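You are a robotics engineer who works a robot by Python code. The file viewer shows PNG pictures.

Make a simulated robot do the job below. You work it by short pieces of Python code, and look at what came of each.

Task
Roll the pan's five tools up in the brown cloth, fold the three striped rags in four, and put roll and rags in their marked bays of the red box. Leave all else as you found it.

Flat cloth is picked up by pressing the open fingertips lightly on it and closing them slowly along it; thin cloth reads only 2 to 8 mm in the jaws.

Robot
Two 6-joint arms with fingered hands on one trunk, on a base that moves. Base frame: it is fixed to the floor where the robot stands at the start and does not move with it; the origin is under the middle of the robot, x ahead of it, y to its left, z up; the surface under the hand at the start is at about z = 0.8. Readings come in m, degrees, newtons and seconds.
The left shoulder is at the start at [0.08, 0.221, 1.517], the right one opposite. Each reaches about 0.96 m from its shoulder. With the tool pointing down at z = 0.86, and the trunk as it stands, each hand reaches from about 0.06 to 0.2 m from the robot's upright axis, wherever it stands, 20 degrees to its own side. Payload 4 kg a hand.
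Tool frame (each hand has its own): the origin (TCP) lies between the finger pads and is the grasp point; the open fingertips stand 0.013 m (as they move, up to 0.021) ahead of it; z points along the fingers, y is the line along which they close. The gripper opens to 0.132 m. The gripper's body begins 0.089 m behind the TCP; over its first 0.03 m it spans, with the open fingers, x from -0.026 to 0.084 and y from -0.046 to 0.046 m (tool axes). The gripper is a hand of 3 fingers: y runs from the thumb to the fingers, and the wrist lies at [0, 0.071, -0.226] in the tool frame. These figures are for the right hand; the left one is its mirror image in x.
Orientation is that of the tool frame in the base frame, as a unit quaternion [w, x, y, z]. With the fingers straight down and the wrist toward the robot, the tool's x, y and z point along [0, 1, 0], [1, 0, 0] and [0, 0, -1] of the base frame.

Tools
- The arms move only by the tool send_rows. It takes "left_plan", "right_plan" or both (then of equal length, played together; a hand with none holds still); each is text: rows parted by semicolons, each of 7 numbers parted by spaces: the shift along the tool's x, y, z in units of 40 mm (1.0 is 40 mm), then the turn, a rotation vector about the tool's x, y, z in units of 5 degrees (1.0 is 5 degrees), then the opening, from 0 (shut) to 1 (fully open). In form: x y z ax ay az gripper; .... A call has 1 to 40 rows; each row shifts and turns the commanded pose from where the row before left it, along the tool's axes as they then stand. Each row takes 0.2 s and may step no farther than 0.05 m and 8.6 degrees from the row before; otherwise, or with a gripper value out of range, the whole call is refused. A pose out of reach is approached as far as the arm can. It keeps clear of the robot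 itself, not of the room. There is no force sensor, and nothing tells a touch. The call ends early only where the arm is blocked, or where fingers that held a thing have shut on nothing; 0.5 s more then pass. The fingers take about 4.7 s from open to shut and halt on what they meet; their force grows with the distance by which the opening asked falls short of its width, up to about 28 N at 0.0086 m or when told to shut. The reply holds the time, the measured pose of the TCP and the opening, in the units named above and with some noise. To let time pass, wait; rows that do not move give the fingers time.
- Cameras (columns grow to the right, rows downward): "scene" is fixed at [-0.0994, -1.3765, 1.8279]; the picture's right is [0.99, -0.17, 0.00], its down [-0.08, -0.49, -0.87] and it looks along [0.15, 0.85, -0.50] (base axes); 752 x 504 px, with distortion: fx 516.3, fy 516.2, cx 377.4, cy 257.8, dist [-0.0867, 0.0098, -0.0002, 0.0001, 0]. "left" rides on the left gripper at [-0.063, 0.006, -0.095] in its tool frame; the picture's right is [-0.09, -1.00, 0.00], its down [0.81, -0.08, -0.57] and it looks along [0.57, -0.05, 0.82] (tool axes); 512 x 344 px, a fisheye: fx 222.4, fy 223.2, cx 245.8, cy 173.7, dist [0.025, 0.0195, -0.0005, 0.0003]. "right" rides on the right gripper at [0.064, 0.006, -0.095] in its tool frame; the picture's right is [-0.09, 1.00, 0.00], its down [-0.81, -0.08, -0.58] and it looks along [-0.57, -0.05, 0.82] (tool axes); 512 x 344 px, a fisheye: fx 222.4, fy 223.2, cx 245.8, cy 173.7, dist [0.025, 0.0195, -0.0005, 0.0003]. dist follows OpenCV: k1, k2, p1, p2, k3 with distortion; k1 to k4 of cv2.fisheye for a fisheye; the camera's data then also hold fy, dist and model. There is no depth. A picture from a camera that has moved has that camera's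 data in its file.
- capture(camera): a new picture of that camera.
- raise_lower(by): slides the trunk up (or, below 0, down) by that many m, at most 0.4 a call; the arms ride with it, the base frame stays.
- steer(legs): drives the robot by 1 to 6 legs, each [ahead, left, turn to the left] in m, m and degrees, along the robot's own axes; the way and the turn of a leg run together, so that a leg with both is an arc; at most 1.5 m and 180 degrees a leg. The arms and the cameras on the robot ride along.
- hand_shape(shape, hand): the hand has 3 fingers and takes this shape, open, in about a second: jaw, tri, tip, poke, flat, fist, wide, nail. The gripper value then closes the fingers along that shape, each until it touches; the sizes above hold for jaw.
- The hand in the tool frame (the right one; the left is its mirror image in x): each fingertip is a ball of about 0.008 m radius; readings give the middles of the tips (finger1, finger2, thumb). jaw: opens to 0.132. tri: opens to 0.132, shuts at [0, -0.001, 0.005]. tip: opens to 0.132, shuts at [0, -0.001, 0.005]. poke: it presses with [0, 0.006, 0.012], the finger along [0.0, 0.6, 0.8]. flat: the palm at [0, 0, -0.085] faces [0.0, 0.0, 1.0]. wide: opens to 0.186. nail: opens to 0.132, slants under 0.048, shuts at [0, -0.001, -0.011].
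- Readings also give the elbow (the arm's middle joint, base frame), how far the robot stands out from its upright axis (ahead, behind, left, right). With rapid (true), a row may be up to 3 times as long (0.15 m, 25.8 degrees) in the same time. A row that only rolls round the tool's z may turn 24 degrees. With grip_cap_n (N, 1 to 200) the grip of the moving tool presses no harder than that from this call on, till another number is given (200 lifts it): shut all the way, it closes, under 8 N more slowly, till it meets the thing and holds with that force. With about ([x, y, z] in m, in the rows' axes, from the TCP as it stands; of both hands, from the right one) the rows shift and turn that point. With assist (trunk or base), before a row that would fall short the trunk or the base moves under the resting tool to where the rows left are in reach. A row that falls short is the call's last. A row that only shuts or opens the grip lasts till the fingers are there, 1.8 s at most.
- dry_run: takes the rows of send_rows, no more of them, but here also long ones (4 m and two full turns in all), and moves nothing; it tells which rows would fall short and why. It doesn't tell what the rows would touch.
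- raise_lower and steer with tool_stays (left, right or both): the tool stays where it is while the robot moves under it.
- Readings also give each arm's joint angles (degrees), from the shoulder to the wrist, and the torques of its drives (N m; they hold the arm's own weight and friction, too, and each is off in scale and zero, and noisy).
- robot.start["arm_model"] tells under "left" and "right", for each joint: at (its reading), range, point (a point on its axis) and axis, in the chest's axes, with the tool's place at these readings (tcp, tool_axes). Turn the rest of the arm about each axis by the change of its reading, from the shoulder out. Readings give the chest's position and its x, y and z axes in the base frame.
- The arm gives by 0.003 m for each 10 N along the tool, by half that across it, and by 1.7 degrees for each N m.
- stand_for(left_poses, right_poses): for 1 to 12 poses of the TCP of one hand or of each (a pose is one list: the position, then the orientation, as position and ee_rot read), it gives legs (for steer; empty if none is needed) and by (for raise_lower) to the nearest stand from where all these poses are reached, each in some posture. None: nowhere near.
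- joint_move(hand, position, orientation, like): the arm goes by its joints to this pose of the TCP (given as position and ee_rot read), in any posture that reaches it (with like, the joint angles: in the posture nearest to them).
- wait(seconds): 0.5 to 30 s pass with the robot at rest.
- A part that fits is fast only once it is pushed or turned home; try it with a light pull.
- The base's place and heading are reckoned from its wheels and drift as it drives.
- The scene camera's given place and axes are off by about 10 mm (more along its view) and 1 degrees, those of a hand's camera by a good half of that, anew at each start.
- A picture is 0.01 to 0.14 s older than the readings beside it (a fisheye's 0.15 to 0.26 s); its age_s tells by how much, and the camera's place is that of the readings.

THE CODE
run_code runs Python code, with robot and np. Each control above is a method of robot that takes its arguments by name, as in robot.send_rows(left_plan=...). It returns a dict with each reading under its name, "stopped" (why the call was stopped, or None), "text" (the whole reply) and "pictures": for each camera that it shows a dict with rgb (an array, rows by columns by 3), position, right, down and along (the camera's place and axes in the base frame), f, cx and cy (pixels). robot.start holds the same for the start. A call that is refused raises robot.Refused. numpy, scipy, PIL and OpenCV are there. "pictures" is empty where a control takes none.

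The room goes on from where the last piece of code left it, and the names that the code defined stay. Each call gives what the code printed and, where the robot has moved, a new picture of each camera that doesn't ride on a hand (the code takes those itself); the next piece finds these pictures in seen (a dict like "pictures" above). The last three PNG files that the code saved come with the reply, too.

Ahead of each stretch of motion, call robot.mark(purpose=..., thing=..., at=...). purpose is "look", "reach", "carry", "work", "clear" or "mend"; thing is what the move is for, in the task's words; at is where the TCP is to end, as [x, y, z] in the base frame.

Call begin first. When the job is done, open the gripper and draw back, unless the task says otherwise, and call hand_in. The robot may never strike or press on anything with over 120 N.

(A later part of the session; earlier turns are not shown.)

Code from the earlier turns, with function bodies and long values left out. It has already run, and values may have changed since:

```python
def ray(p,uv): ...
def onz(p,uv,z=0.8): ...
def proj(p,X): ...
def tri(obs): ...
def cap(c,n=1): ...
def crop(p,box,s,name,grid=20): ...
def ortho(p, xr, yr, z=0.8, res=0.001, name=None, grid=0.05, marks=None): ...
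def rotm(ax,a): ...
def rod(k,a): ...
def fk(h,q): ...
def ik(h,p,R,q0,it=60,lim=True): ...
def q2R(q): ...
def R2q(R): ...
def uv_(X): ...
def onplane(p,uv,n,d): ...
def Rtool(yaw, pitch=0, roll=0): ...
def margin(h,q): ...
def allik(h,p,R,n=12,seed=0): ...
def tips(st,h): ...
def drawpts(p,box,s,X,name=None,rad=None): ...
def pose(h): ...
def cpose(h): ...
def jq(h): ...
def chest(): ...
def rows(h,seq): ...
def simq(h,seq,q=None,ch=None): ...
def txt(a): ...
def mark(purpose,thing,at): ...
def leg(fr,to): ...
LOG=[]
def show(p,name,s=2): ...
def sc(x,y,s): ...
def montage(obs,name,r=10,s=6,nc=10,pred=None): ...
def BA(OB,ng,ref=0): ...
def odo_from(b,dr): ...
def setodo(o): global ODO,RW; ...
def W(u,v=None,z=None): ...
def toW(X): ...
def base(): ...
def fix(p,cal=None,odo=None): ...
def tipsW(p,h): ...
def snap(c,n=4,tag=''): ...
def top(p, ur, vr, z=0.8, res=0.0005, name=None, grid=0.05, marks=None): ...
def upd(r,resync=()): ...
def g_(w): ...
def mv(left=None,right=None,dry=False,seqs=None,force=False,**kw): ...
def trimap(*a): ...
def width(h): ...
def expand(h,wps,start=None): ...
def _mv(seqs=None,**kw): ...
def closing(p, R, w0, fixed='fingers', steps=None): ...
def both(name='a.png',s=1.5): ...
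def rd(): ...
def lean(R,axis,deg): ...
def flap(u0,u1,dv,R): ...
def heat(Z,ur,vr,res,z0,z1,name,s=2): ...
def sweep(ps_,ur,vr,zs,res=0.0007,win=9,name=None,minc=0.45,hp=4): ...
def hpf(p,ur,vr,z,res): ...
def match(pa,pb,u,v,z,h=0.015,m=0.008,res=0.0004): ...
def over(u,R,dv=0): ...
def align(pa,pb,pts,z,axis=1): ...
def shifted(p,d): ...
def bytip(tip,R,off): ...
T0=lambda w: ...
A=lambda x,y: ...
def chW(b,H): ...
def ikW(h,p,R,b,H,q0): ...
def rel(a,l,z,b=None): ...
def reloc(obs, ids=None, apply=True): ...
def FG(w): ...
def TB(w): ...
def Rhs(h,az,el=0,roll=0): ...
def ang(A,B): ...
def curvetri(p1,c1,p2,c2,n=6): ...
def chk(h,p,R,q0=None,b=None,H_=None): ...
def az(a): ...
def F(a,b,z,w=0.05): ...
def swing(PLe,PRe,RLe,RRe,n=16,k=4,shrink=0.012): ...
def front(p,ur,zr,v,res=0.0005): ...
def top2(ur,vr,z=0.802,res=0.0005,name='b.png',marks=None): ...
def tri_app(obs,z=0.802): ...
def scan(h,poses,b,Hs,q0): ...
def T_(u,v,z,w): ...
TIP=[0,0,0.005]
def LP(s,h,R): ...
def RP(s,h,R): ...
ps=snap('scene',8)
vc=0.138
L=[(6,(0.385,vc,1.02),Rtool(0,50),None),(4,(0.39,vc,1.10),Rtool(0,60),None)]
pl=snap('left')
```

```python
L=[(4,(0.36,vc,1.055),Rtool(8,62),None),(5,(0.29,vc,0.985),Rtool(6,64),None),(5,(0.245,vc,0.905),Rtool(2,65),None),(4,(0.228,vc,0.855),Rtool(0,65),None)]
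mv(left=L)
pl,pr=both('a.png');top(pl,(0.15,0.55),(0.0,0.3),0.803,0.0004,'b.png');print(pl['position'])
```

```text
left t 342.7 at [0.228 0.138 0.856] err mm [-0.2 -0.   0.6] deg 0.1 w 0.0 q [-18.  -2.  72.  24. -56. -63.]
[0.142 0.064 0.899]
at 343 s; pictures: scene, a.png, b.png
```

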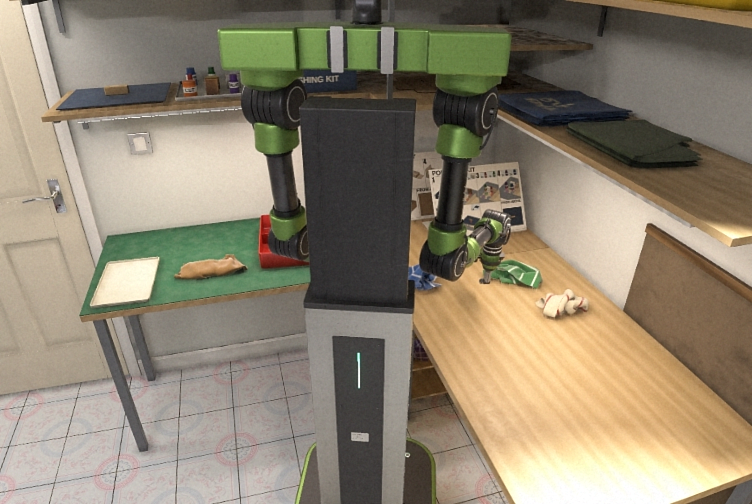

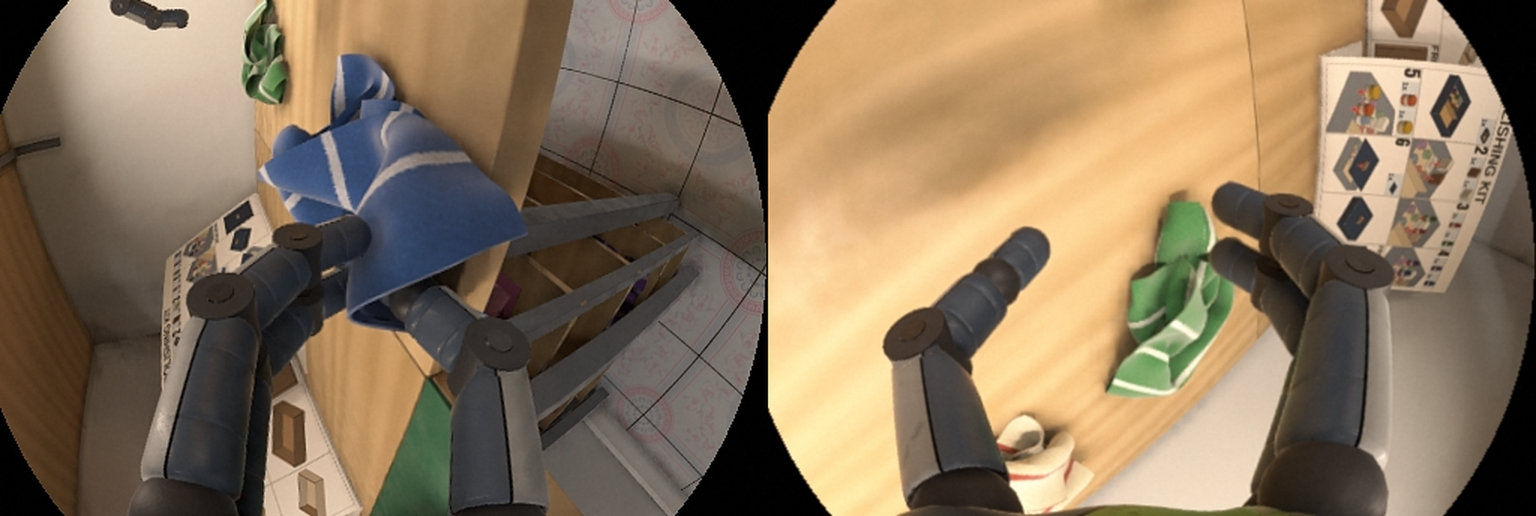

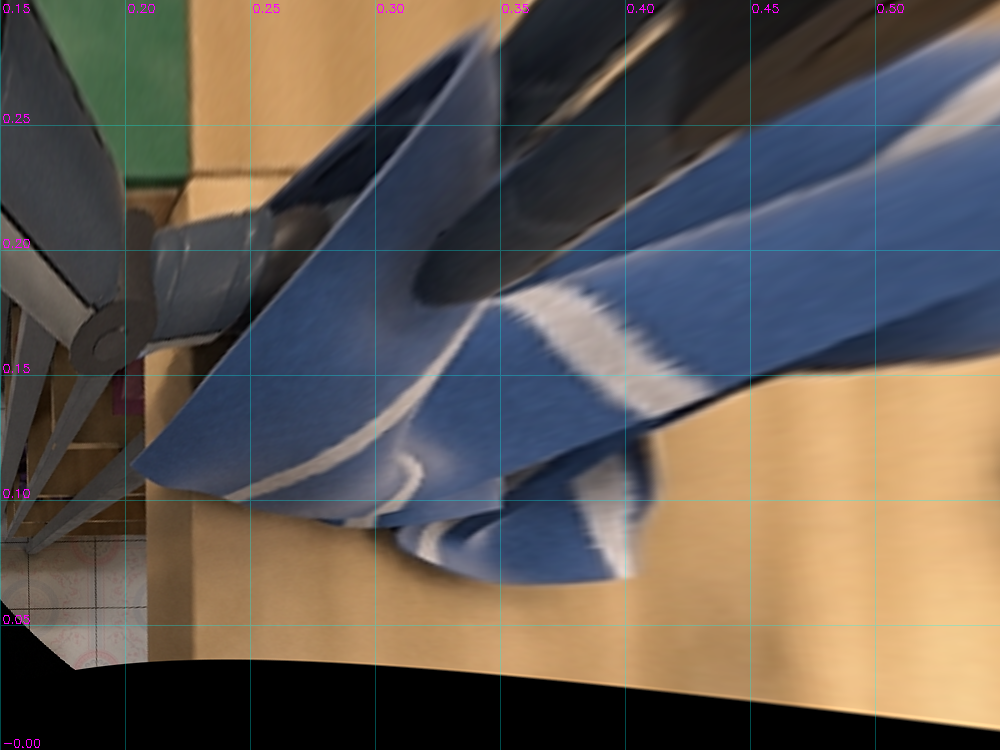

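```python
def minpitch(h,p,yaw,b,H,q0,m=5):
    for pit in range(-30,90,3):
        q,e=ikW(h,p,Rtool(yaw,pit),b,H,q0)
        if e<1e-3 and margin(h,q).min()>=m: return pit
for H in(1.543,1.587):
    print(H,[(p,minpitch('left',p,0,base(),H,[-40,10,70,0,-90,-30])) for p in [(0.15,0.138,0.84),(0.15,0.138,0.88),(0.21,0.138,0.86),(0.26,0.138,0.87),(0.32,0.138,0.89),(0.40,0.138,0.90),(0.37,0.138,0.93),(0.30,0.138,0.88)]])
```

```text
1.543 [((0.15, 0.138, 0.84), -18), ((0.15, 0.138, 0.88), 12), ((0.21, 0.138, 0.86), -9), ((0.26, 0.138, 0.87), -3), ((0.32, 0.138, 0.89), 6), ((0.4, 0.138, 0.9), 21), ((0.37, 0.138, 0.93), 9), ((0.3, 0.138, 0.88), 3)]
1.587 [((0.15, 0.138, 0.84), -9), ((0.15, 0.138, 0.88), -15), ((0.21, 0.138, 0.86), -3), ((0.26, 0.138, 0.87), 6), ((0.32, 0.138, 0.89), 15), ((0.4, 0.138, 0.9), 33), ((0.37, 0.138, 0.93), 18), ((0.3, 0.138, 0.88), 12)]
at 343 s; pictures: none, as the robot has not moved
```

```python
L=[(5,(0.20,vc,0.95),Rtool(0,48),None),(5,(0.12,vc,0.95),Rtool(0,30),None),(5,(0.13,vc,0.865),Rtool(0,6),None)]
mv(left=L,dry=True)
mark('mend','blue rag',L[-1][1])
mv(left=L)
upd(robot.wait(seconds=0.6))
pl=snap('left');crop(pl,(100,0,462,344),3,'a.png');print(pl['position']);rd()
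```

```text
left n 15 step 0.026 rot 4.8 ikerr 0.0000@1 margin [ 75.  59.  42. 142.   6. 114.] dq 8 qend [ -32.    7.   75.  -22. -109.  -41.]
left t 346.5 at [0.13  0.138 0.866] err mm [-0.1 -0.3  1.3] deg 0.2 w 0.0 q [ -32.    7.   76.  -22. -110.  -41.]
[0.124 0.064 0.963]
left tipsW [[0.1358, 0.1259, 0.8608], [0.1351, 0.1496, 0.8611], [0.1242, 0.1376, 0.8603]] tool [[-0.0119, 0.0047, 0.0061], [0.0118, 0.0041, 0.0058], [-0.0002, -0.0068, 0.0054]] tq [0.0, 10.19, -0.31, 7.13, -0.24, -0.37, -0.06]
right tipsW [[0.4942, 0.0347, 0.9285], [0.518, 0.0298, 0.9288], [0.4957, -0.0289, 0.882]] tool [[0.0121, 0.038, 0.0055], [-0.0122, 0.0376, 0.0048], [-0.0003, -0.0398, 0.0036]] tq [2.83, 5.99, 0.59, 6.88, -0.25, -0.23, 0.03]
at 347 s; pictures: scene, a.png
```

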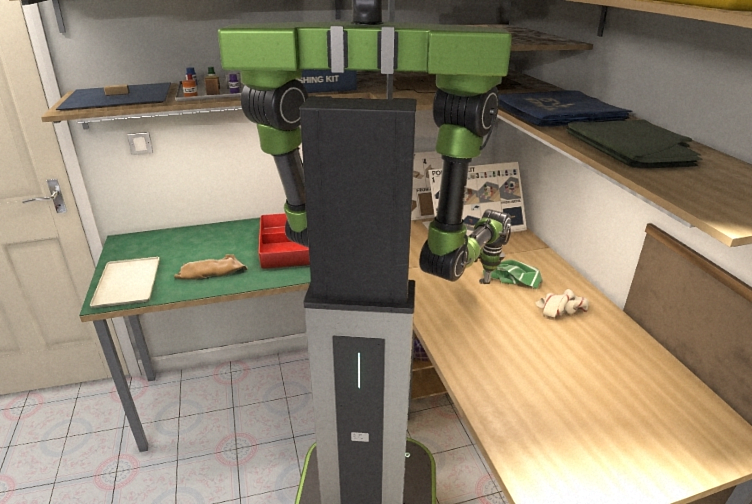

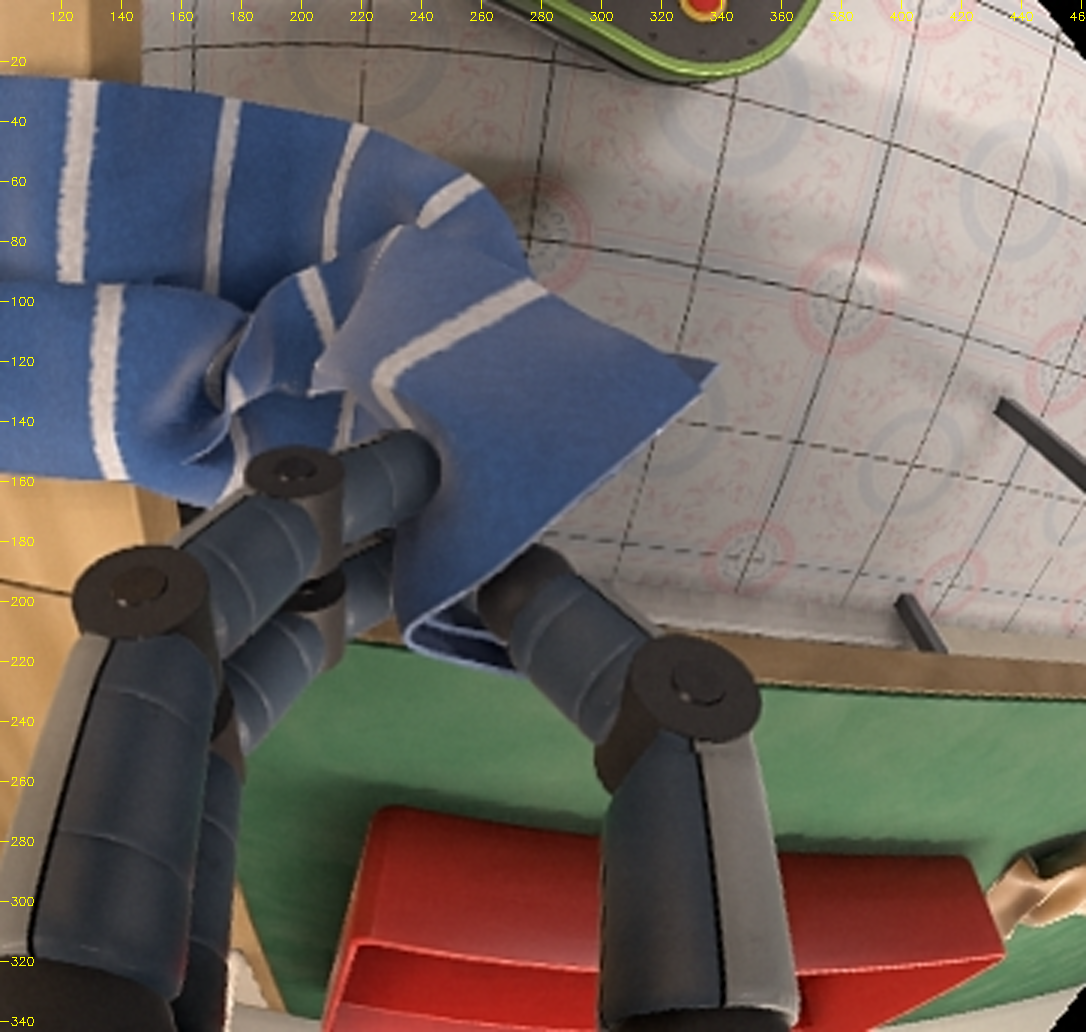

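```python
L=[(5,(0.04,vc,0.875),Rtool(0,12),None)]
mv(left=L,dry=True)
mv(left=L)
upd(robot.wait(seconds=1.0))
pl=snap('left',2);crop(pl,(60,0,422,344),3,'a.png');print(pl['position']);rd()
```

```text
left n 5 step 0.023 rot 1.2 ikerr 0.0000@2 margin [ 77.  60.  54. 142.   6. 119.] dq 4 qend [ -19.   -6.   93.  -22. -104.  -53.]
left t 349.0 at [0.04  0.138 0.876] err mm [ 0.  -0.2  0.9] deg 0.3 w 0.0 q [ -20.   -6.   93.  -22. -105.  -53.]
[0.024 0.064 0.971]
left tipsW [[0.0463, 0.1259, 0.8702], [0.0456, 0.1496, 0.8705], [0.0349, 0.1376, 0.8686]] tool [[-0.0119, 0.0047, 0.0061], [0.0118, 0.0041, 0.0058], [-0.0002, -0.0068, 0.0054]] tq [-0.18, 6.99, -0.47, 6.96, -0.23, -0.2, 0.01]
right tipsW [[0.494, 0.0349, 0.9285], [0.5178, 0.03, 0.9288], [0.4955, -0.0287, 0.882]] tool [[0.0121, 0.038, 0.0055], [-0.0122, 0.0376, 0.0048], [-0.0003, -0.0398, 0.0036]] tq [2.57, 6.88, 0.68, 6.25, -0.26, -0.23, -0.04]
at 350 s; pictures: scene, a.png
```

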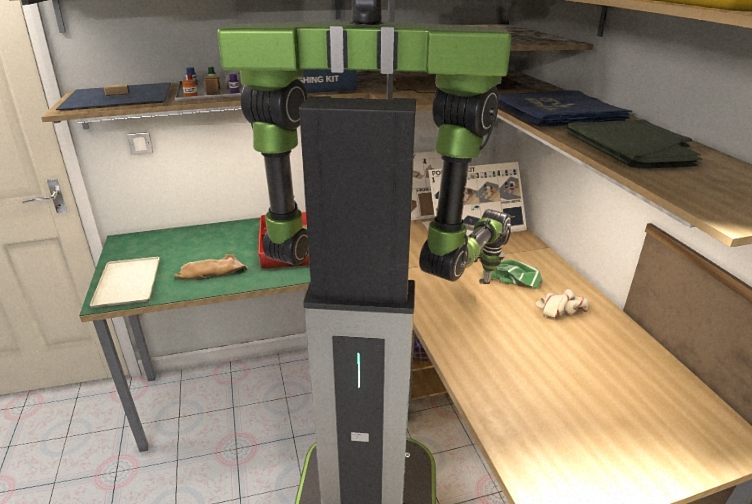

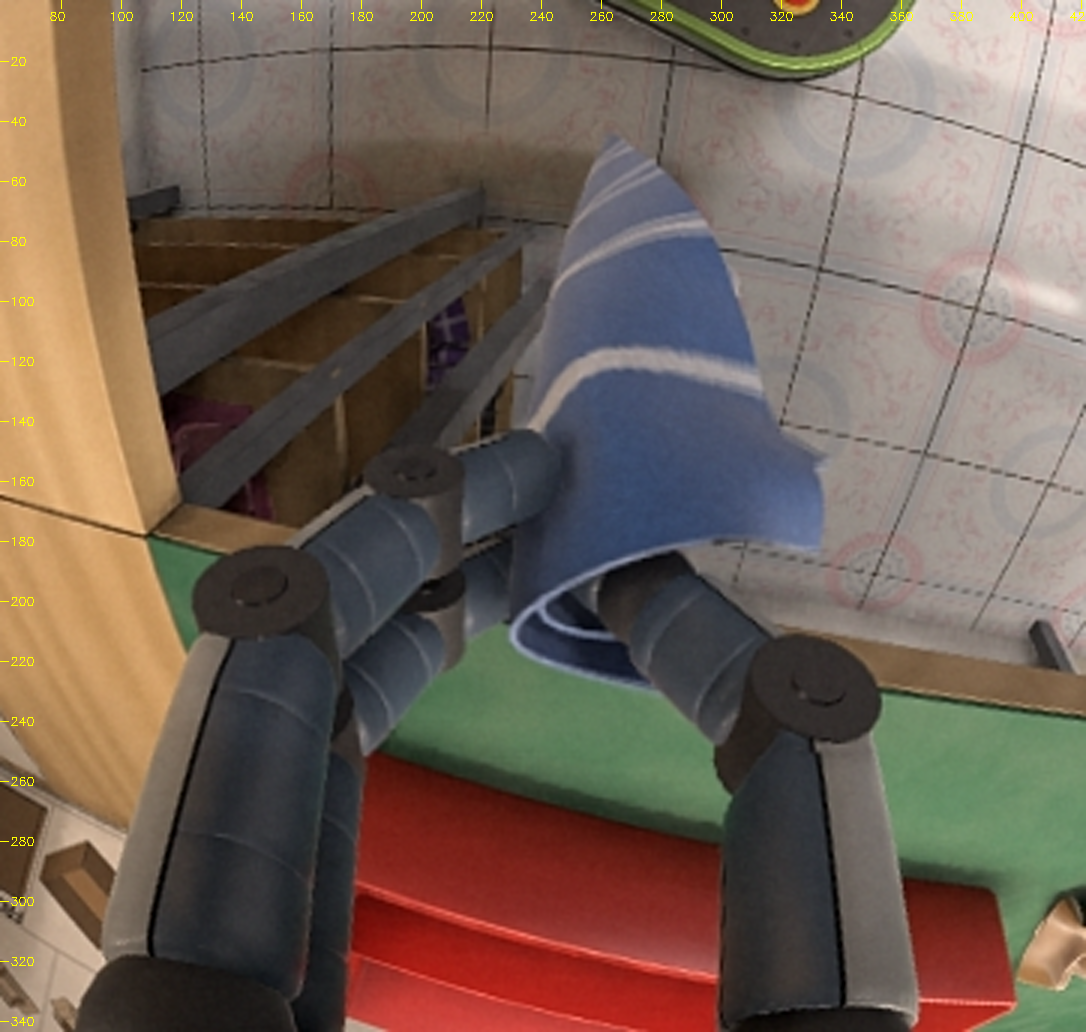

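```python
L=[(6,(0.17,vc,0.865),Rtool(0,4),None),(5,(0.25,vc,0.865),Rtool(0,0),None),(5,(0.325,vc,0.885),Rtool(0,10),None)]
mv(left=L,dry=True)
mark('work','blue rag',(0.41,vc,0.90))
mv(left=L)
pl=snap('left');crop(pl,(150,0,512,344),3,'a.png');top(pl,(0.1,0.45),(0.0,0.3),0.803,0.0004,'b.png');print(pl['position'])
```

```text
left n 16 step 0.026 rot 2.0 ikerr 0.0001@10 margin [ 64.  62.  27. 142.   5. 121.] dq 8 qend [-43.  39.  30. -13. -96. -26.]
left t 357.7 at [0.326 0.138 0.885] err mm [ 0.5 -0.  -0.3] deg 0.2 w 0.0 q [-43.  38.  33. -13. -97. -26.]
[0.311 0.064 0.981]
at 358 s; pictures: scene, a.png, b.png
```

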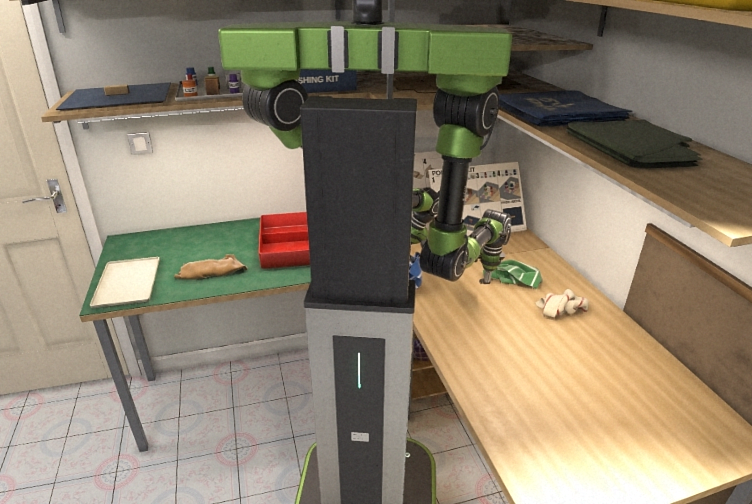

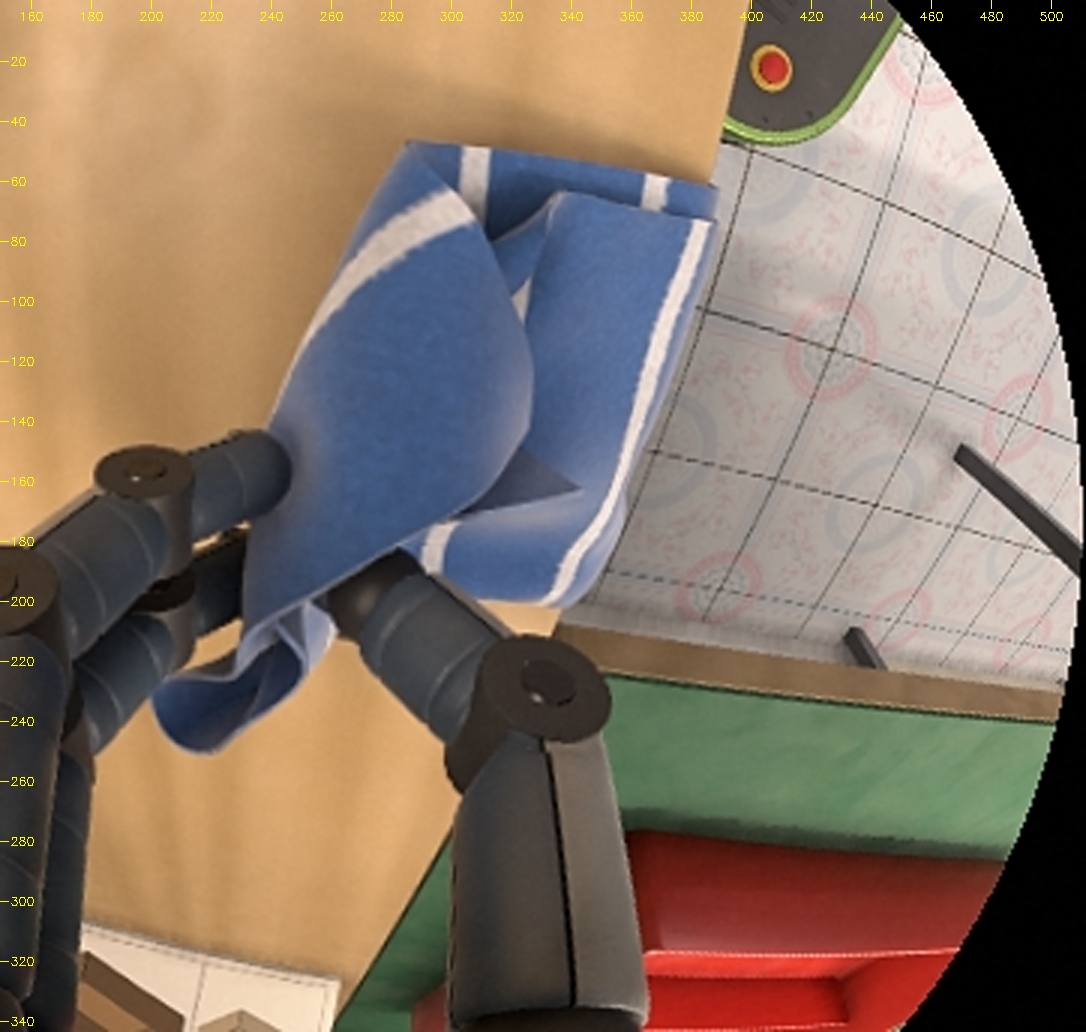

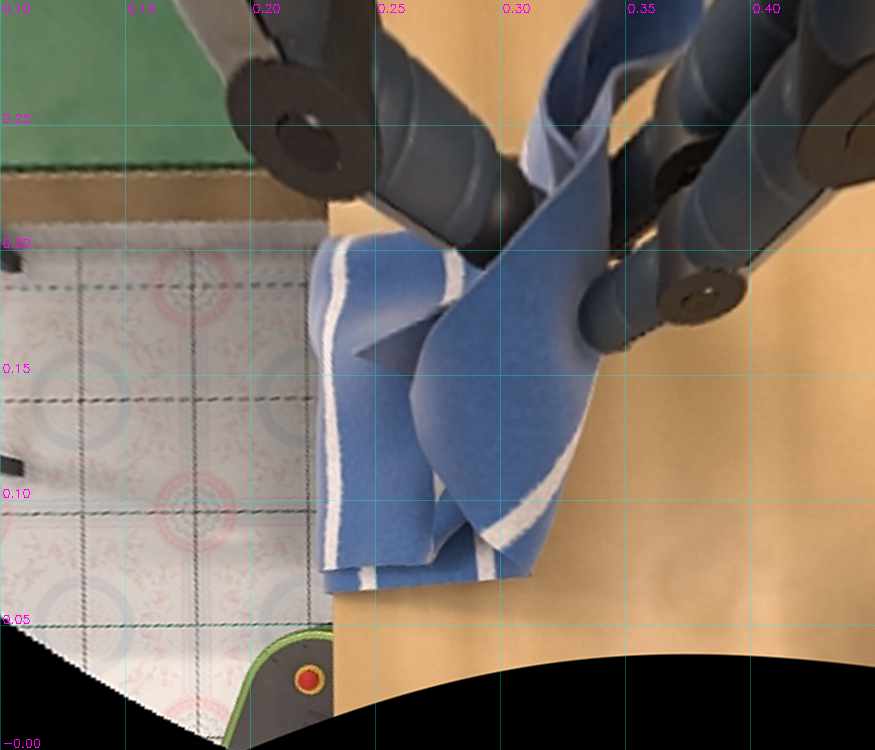

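```python
L=[(8,(0.425,vc,0.90),Rtool(0,32),None)]
mv(left=L,dry=True)
mv(left=L)
pl=snap('left');crop(pl,(150,0,512,344),3,'a.png');top(pl,(0.15,0.5),(0.0,0.3),0.803,0.0004,'b.png');print(pl['position'])
```

```text
left n 8 step 0.016 rot 2.8 ikerr 0.0000@5 margin [ 64.  83.  26. 152.  19. 146.] dq 3 qend [-43.  40.  30.  -4. -77. -26.]
left t 360.4 at [0.425 0.138 0.901] err mm [0.2 0.2 0.6] deg 0.3 w 0.0 q [-44.  39.  32.  -4. -78. -26.]
[0.377 0.064 0.984]
at 361 s; pictures: scene, a.png, b.png
```

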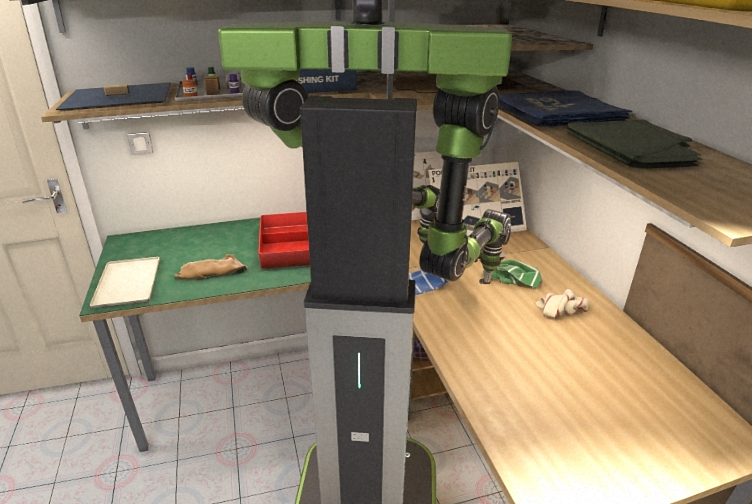

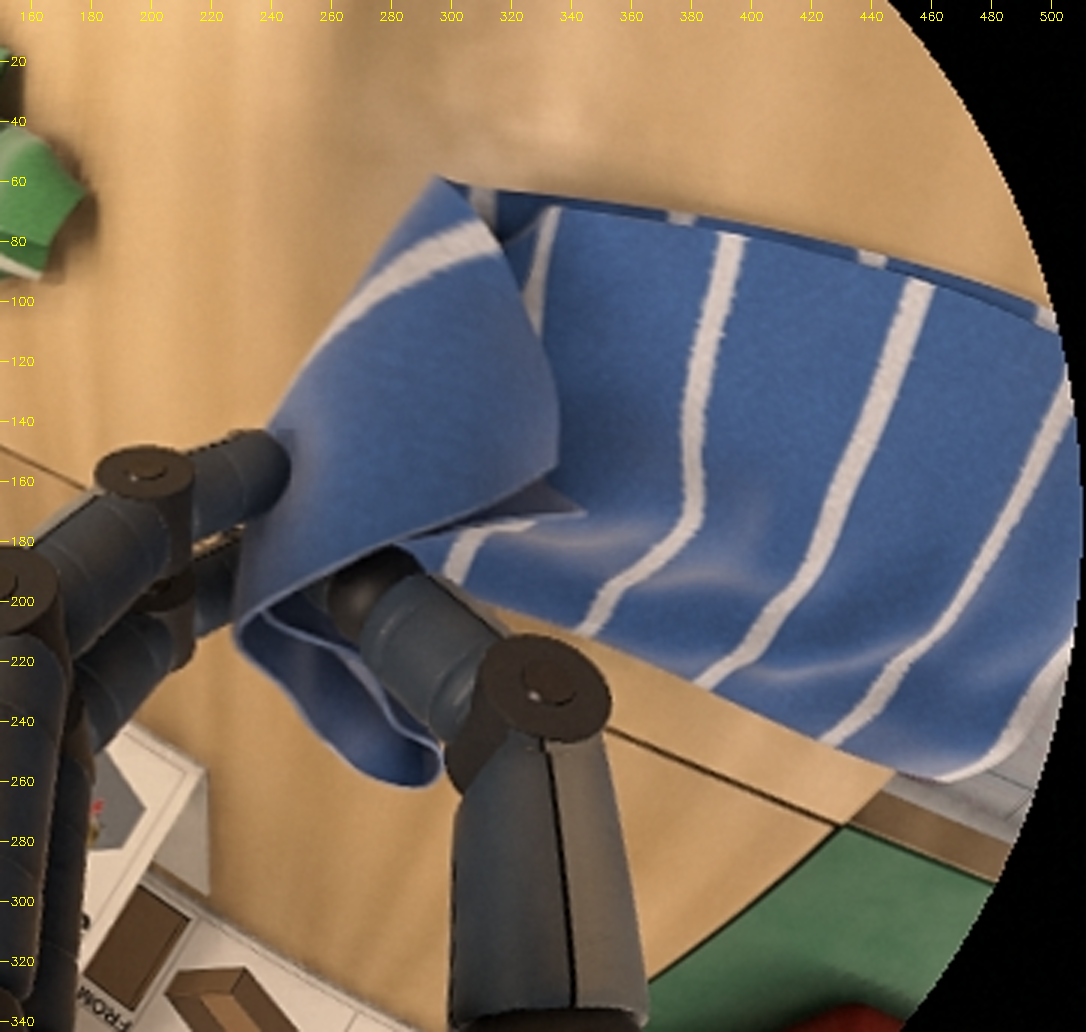

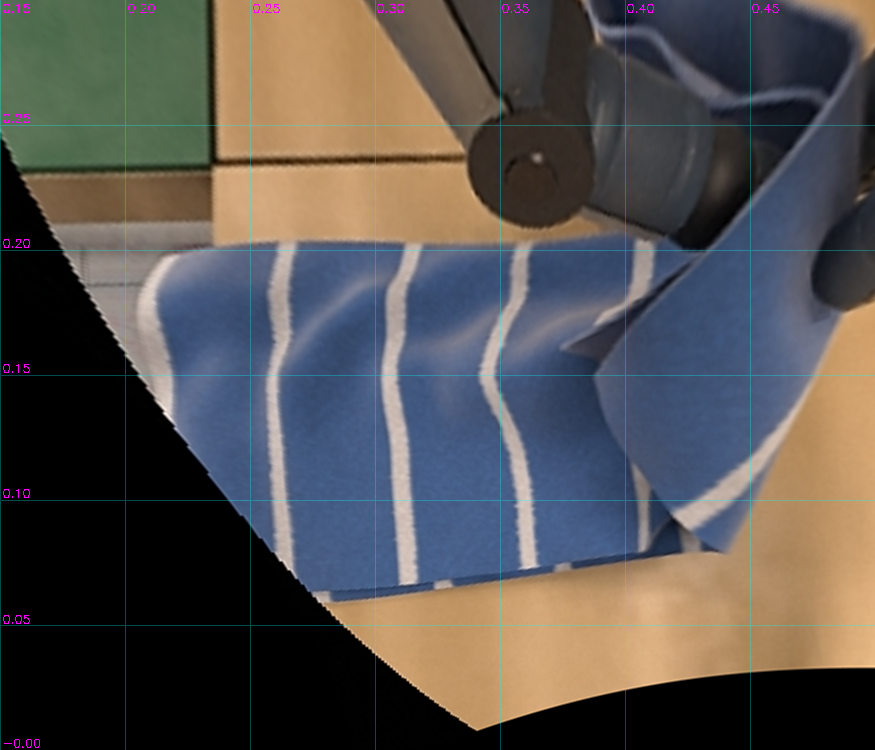

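```python
def TP(u,v,z,R): return bytip((u,v,z),R,TIP)
vc=0.135
Ra,Rb,Rc=Rtool(0,28),Rtool(0,35),Rtool(0,45)
L=[(5,TP(0.368,vc,0.935,Ra),Ra,None),(4,TP(0.32,vc,0.897,Rb),Rb,None),(4,TP(0.28,vc,0.86,Rc),Rc,None)]
mv(left=L,dry=True)
mark('work','blue rag',(0.225,vc,0.82))
mv(left=L)
pl=snap('left');crop(pl,(100,0,462,344),3,'a.png');top(pl,(0.15,0.5),(0.0,0.3),0.803,0.0004,'b.png');print(pl['position'])
```

```text
left n 13 step 0.018 rot 2.5 ikerr 0.0000@1 margin [ 64.  73.  35. 158.  17. 132.] dq 8 qend [-31.   7.  72.   3. -75. -40.]
left t 365.1 at [0.277 0.136 0.864] err mm [0.6 0.5 0.1] deg 0.3 w 0.0 q [-31.   7.  72.   3. -75. -40.]
[0.211 0.062 0.934]
at 365 s; pictures: scene, a.png, b.png
```

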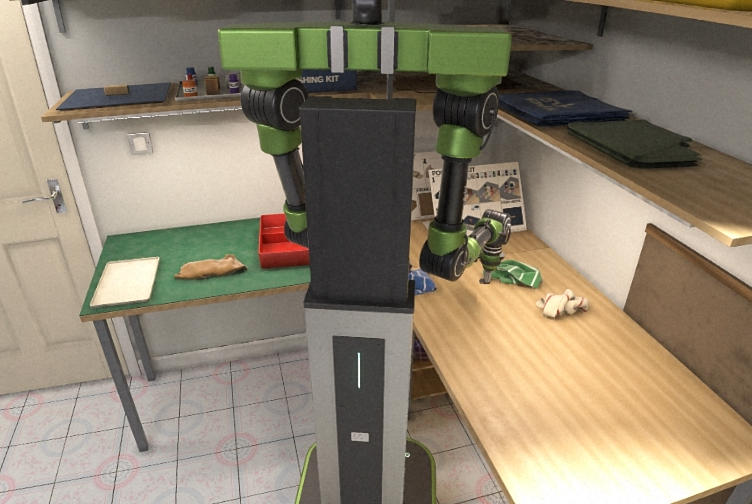

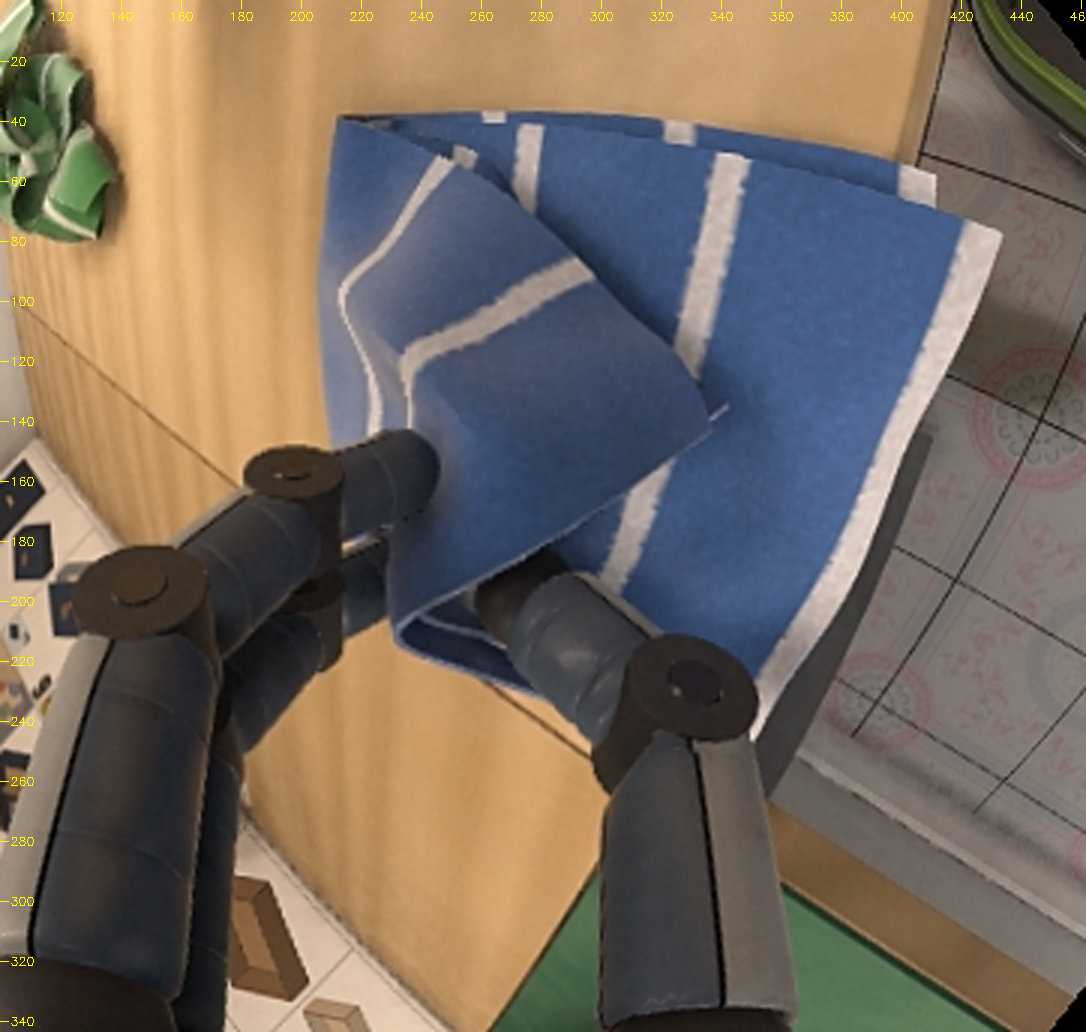

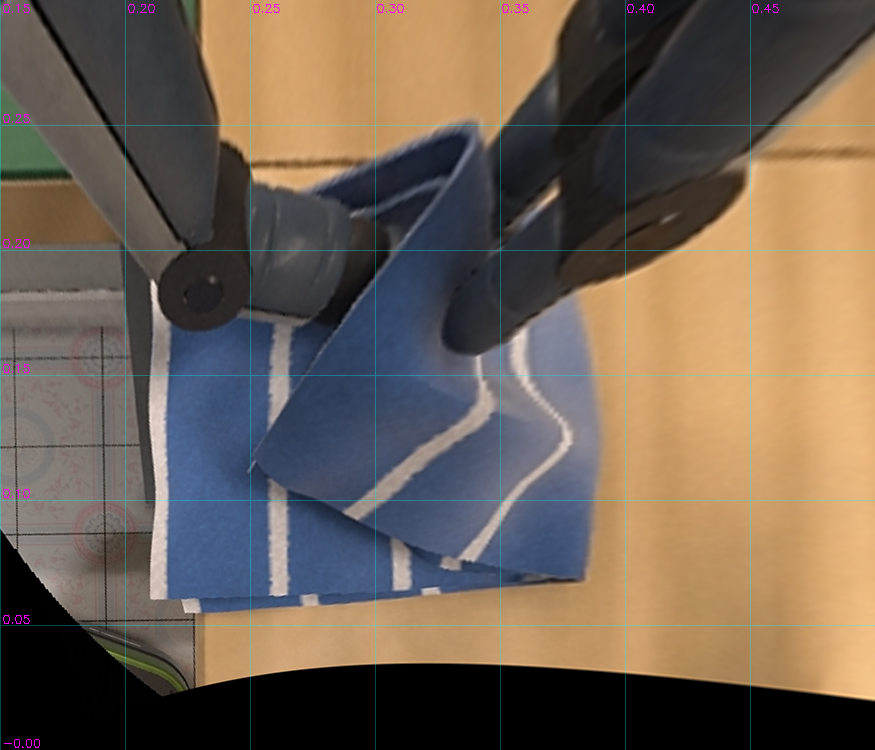

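```python
Ra=Rtool(0,38)
L=[(5,TP(0.36,vc,0.90,Ra),Ra,None),(4,TP(0.425,vc,0.865,Rtool(0,42)),Rtool(0,42),None),(3,TP(0.43,vc,0.865,Rtool(0,42)),Rtool(0,42),g_(0.03)),(4,(0.40,vc+0.005,0.935),Rtool(0,45),g_(0.045))]
RGM=Rtool(-4,63)
L+=[(7,(0.22,0.165,0.905),Rtool(-2,58),None),(5,bytip((0.175,0.182,0.785),RGM,TB(0.05)),RGM,g_(0.05))]
mv(left=L,dry=True)
mark('mend','blue rag',L[-1][1])
mv(left=L[:4])
pA=snap('left');top(pA,(0.15,0.55),(0.0,0.3),0.803,0.0004,'b.png')
mark('reach','blue rag',L[-1][1])
mv(left=L[4:])
pl=snap('left');crop(pl,(60,0,460,344),3,'a.png');print(pl['position'])
```

```text
left n 28 step 0.034 rot 1.9 ikerr 0.0001@10 margin [ 65.  65.  27. 138.  30.  92.] dq 12 qend [ -8.   6.  57.  26. -55. -80.]
left t 368.8 at [0.401 0.14  0.935] err mm [ 0.5  0.  -0.1] deg 0.4 w 0.0445 q [-40.  22.  63.   2. -81. -31.]
left t 371.9 at [0.187 0.181 0.818] err mm [0.3 0.3 0.4] deg 0.3 w 0.0488 q [ -9.   5.  58.  26. -56. -79.]
[0.098 0.113 0.864]
at 372 s; pictures: scene, b.png, a.png
```

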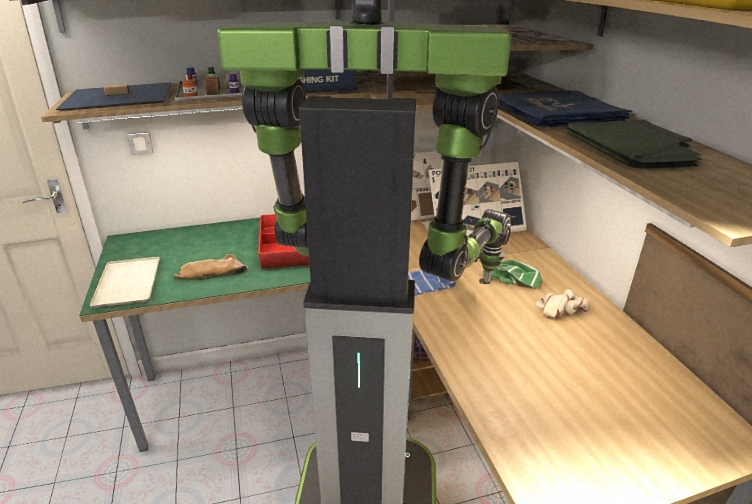

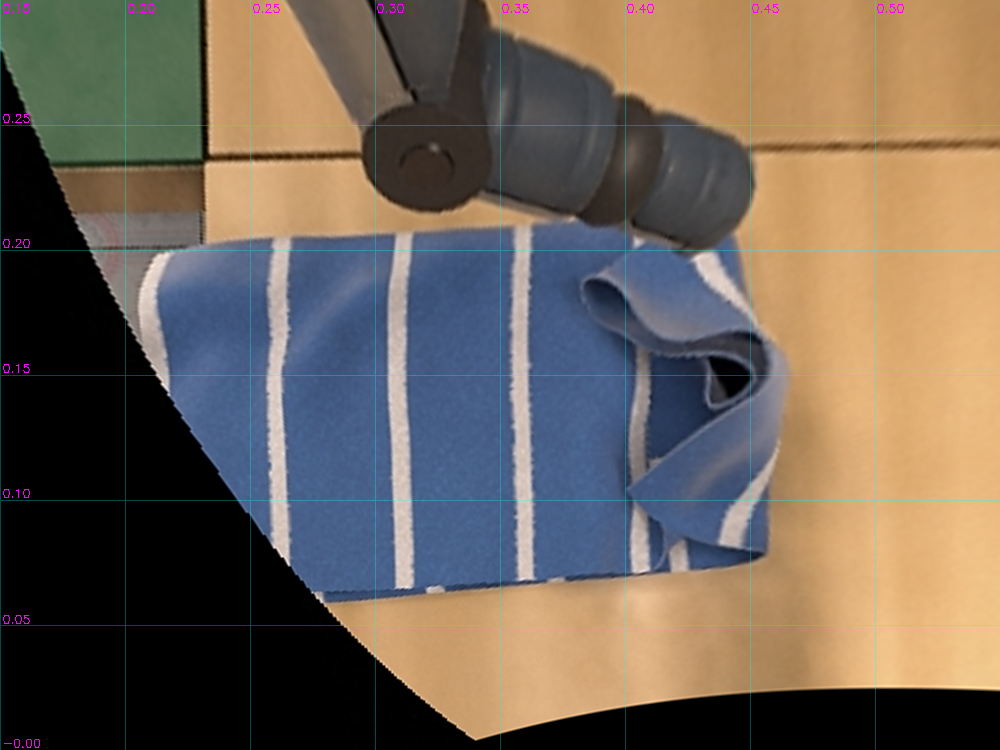

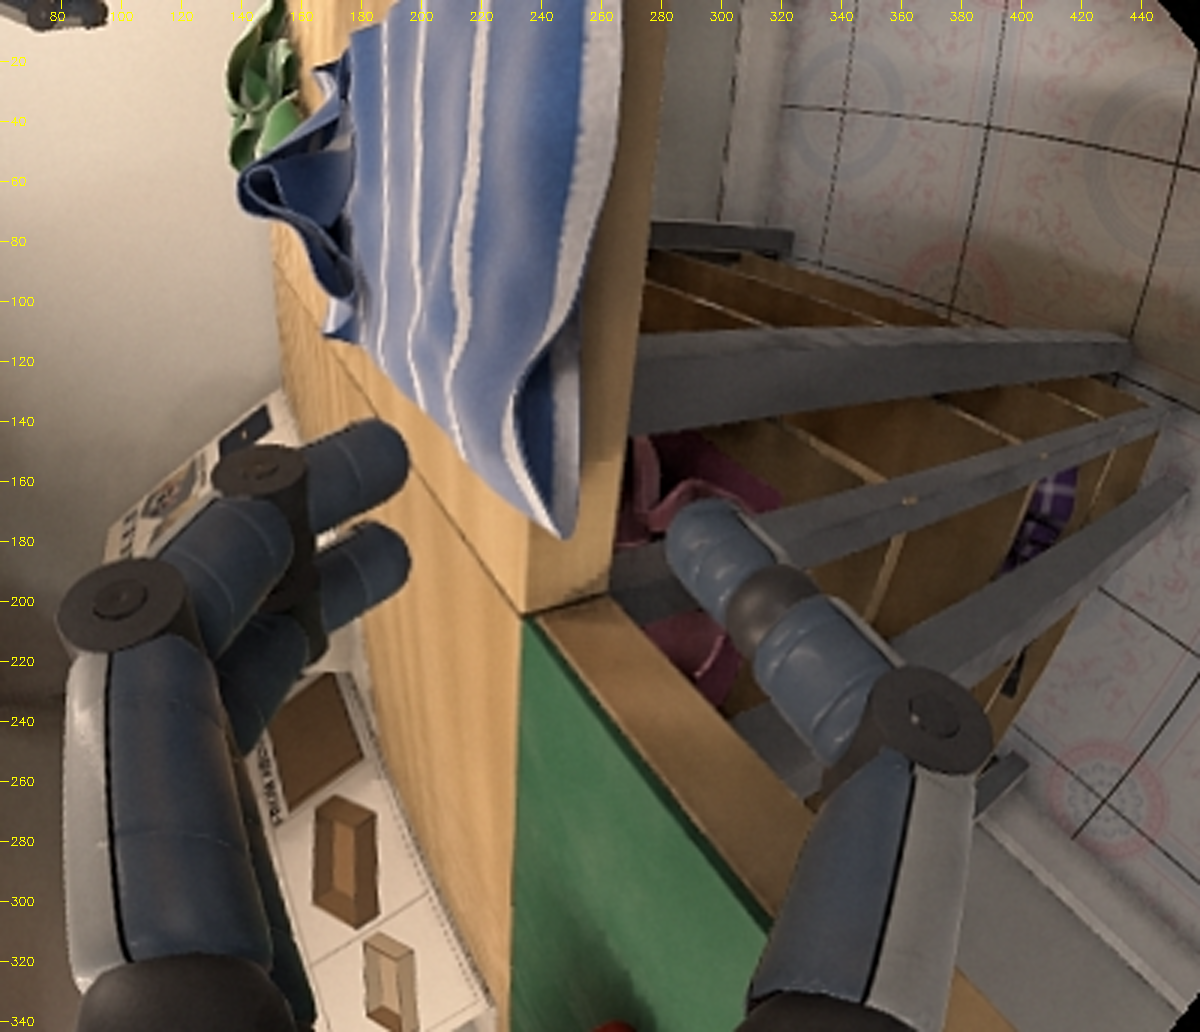

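```python
print('fold corner',tri([(pA,proj(pA,[[0.213,0.198,0.803]])[0]),(pl,(248,179))]))
for nm,uv in [('low edge',(252.5,150)),('low edge',(252.5,110)),('up edge',(228,140)),('up edge',(259,75)),('up edge',(267,10)),('table top edge',(236,195)),('table bottom edge',(268,150))]:
    print(nm,uv,[onz(pl,[uv],z)[0].round(3).tolist() for z in(0.77,0.79,0.795,0.80,0.815)])
```

```text
fold corner (array([0.21 , 0.2  , 0.798]), [array([ 0.3, -1. ]), array([-0.7,  1.2])])
low edge (252.5, 150) [[0.253, 0.201, 0.77], [0.22, 0.182, 0.79], [0.212, 0.178, 0.795], [0.203, 0.173, 0.8], [0.179, 0.159, 0.815]]
low edge (252.5, 110) [[0.259, 0.165, 0.77], [0.225, 0.154, 0.79], [0.216, 0.151, 0.795], [0.207, 0.149, 0.8], [0.182, 0.14, 0.815]]
up edge (228, 140) [[0.308, 0.214, 0.77], [0.263, 0.192, 0.79], [0.252, 0.187, 0.795], [0.241, 0.182, 0.8], [0.207, 0.166, 0.815]]
up edge (259, 75) [[0.253, 0.134, 0.77], [0.22, 0.13, 0.79], [0.212, 0.129, 0.795], [0.203, 0.128, 0.8], [0.179, 0.124, 0.815]]
up edge (267, 10) [[0.25, 0.083, 0.77], [0.217, 0.09, 0.79], [0.209, 0.091, 0.795], [0.201, 0.093, 0.8], [0.177, 0.098, 0.815]]
table top edge (236, 195) [[0.281, 0.272, 0.77], [0.242, 0.238, 0.79], [0.232, 0.23, 0.795], [0.222, 0.221, 0.8], [0.193, 0.196, 0.815]]
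table bottom edge (268, 150) [[0.229, 0.19, 0.77], [0.201, 0.174, 0.79], [0.194, 0.169, 0.795], [0.187, 0.165, 0.8], [0.166, 0.153, 0.815]]
at 372 s; pictures: none, as the robot has not moved
```

```python
def Fp(u,v,z,w,R): return bytip((u,v,z),R,FG(w))
L=[(4,Fp(0.238,0.176,0.832,0.07,RGM),RGM,g_(0.07)),(3,Fp(0.254,0.174,0.818,0.07,RGM),RGM,None),(2,Fp(0.254,0.174,0.809,0.07,RGM),RGM,None),(5,Fp(0.234,0.174,0.809,0.07,RGM),RGM,None),(2,Fp(0.234,0.176,0.82,0.07,RGM),RGM,None)]
mv(left=L,dry=True)
mv(left=L)
pl=snap('left');crop(pl,(100,0,400,260),4,'a.png');rd()
```

```text
left n 16 step 0.010 rot 0.0 ikerr 0.0001@11 margin [ 92.  73.  26. 132.  61.  87.] dq 4 qend [-12.  13.  40.  29. -46. -82.]
left t 375.6 at [0.21  0.178 0.785] err mm [-0.2  0.3  0.6] deg 0.3 w 0.0698 q [-12.  12.  42.  29. -46. -81.]
left tipsW [[0.2345, 0.1644, 0.8202], [0.2343, 0.188, 0.8206], [0.1935, 0.1792, 0.7433]] tool [[-0.012, 0.0433, 0.0065], [0.0116, 0.0429, 0.0048], [0.0002, -0.0443, 0.0041]] tq [0.44, 10.51, -0.62, 5.97, 0.42, -0.03, 0.01]
right tipsW [[0.494, 0.0347, 0.9286], [0.5178, 0.0298, 0.9289], [0.4955, -0.0289, 0.8821]] tool [[0.0121, 0.038, 0.0055], [-0.0122, 0.0376, 0.0048], [-0.0003, -0.0398, 0.0036]] tq [2.77, 6.47, 0.42, 5.84, -0.32, -0.25, -0.01]
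at 376 s; pictures: scene, a.png
```

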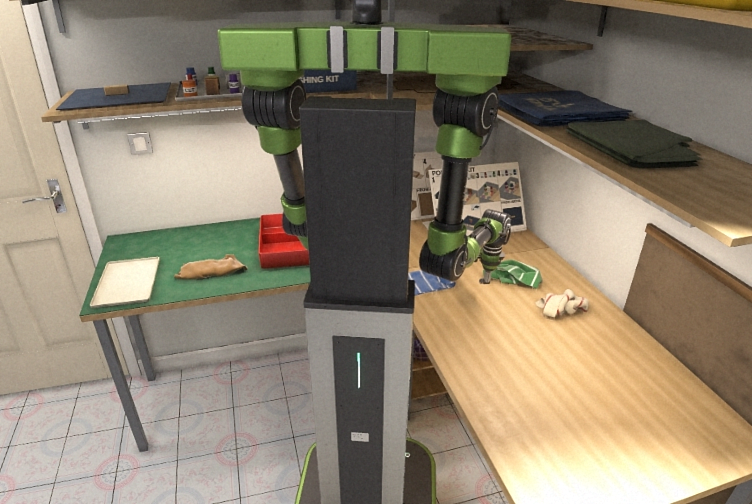

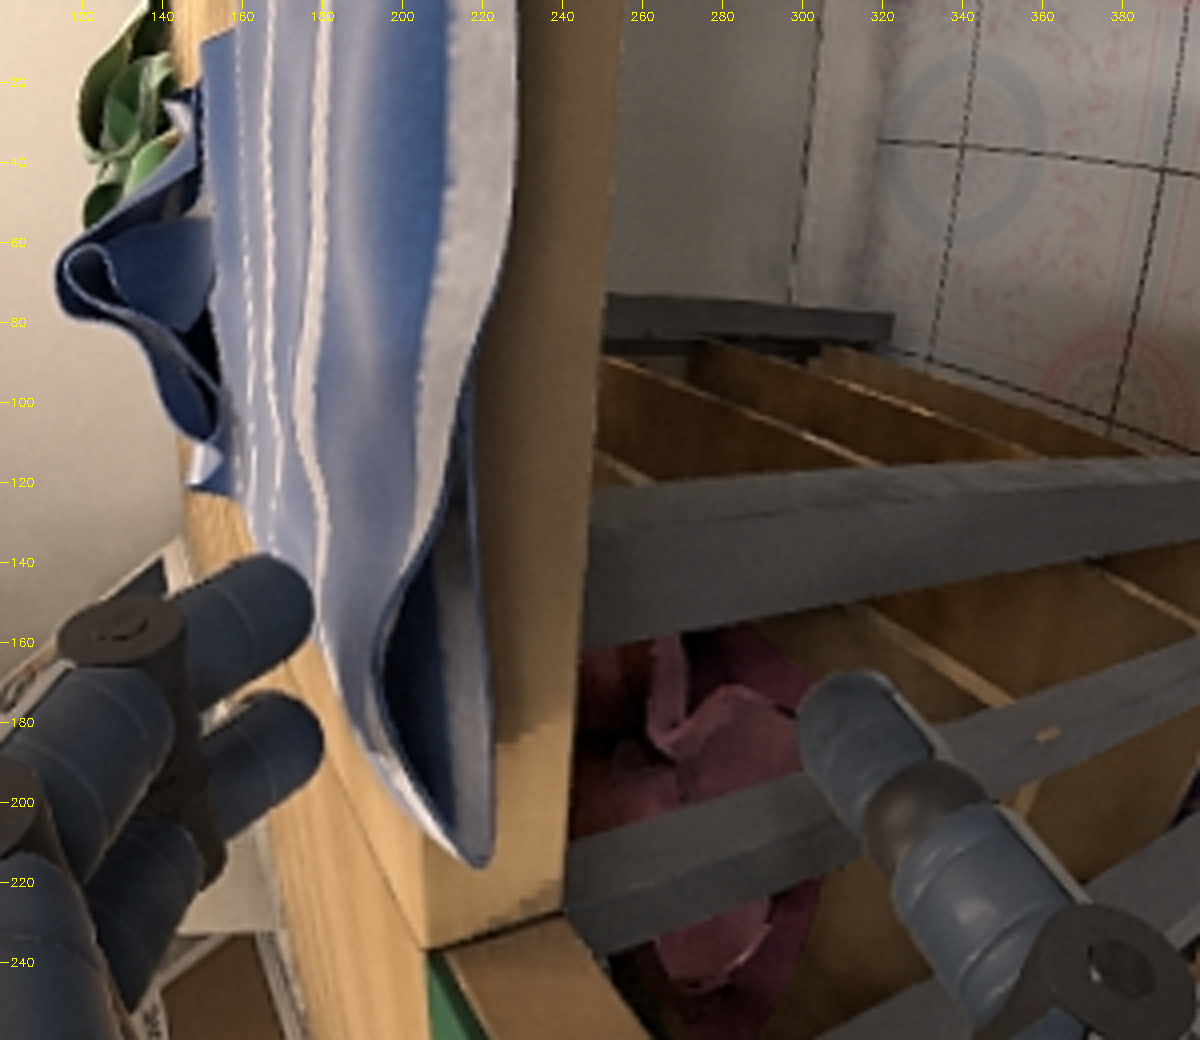

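```python
pB=fix(LOG[pl['id']-1]);print(pl['position'],pB['position'])
print('corner',tri([(pA,proj(pA,[[0.213,0.198,0.803]])[0]),(pl,(220,217))]),tri([(pB,(248,179)),(pl,(220,217))]))
print('S1',onz(pl,[(180,130),(179,20)],0.8035).round(4), onz(pB,[(219,20),(213,100)],0.8035).round(4))
print('edge',onz(pl,[(207,237)],0.80).round(4),onz(pl,[(241,228)],0.77).round(4))
for uv in[(220,217),(221,160),(229,20)]: print([onz(pl,[uv],z)[0].round(3).tolist() for z in(0.79,0.795,0.80)])
```

```text
[0.121 0.11  0.831] [0.098 0.113 0.864]
corner (array([0.21 , 0.201, 0.796]), [array([ 0.1, -1.1]), array([-0.9,  1.7])]) (array([0.212, 0.202, 0.795]), [array([1.3, 1. ]), array([-1.6, -1.1])])
S1 [[0.263 0.165 0.803]
 [0.259 0.094 0.803]] [[0.258 0.094 0.803]
 [0.266 0.156 0.803]]
edge [[0.223 0.23  0.8  ]] [[0.228 0.237 0.77 ]]
[[0.222, 0.213, 0.79], [0.21, 0.201, 0.795], [0.198, 0.188, 0.8]]
[[0.221, 0.169, 0.79], [0.209, 0.162, 0.795], [0.197, 0.155, 0.8]]
[[0.217, 0.098, 0.79], [0.206, 0.099, 0.795], [0.194, 0.101, 0.8]]
at 376 s; pictures: none, as the robot has not moved
```

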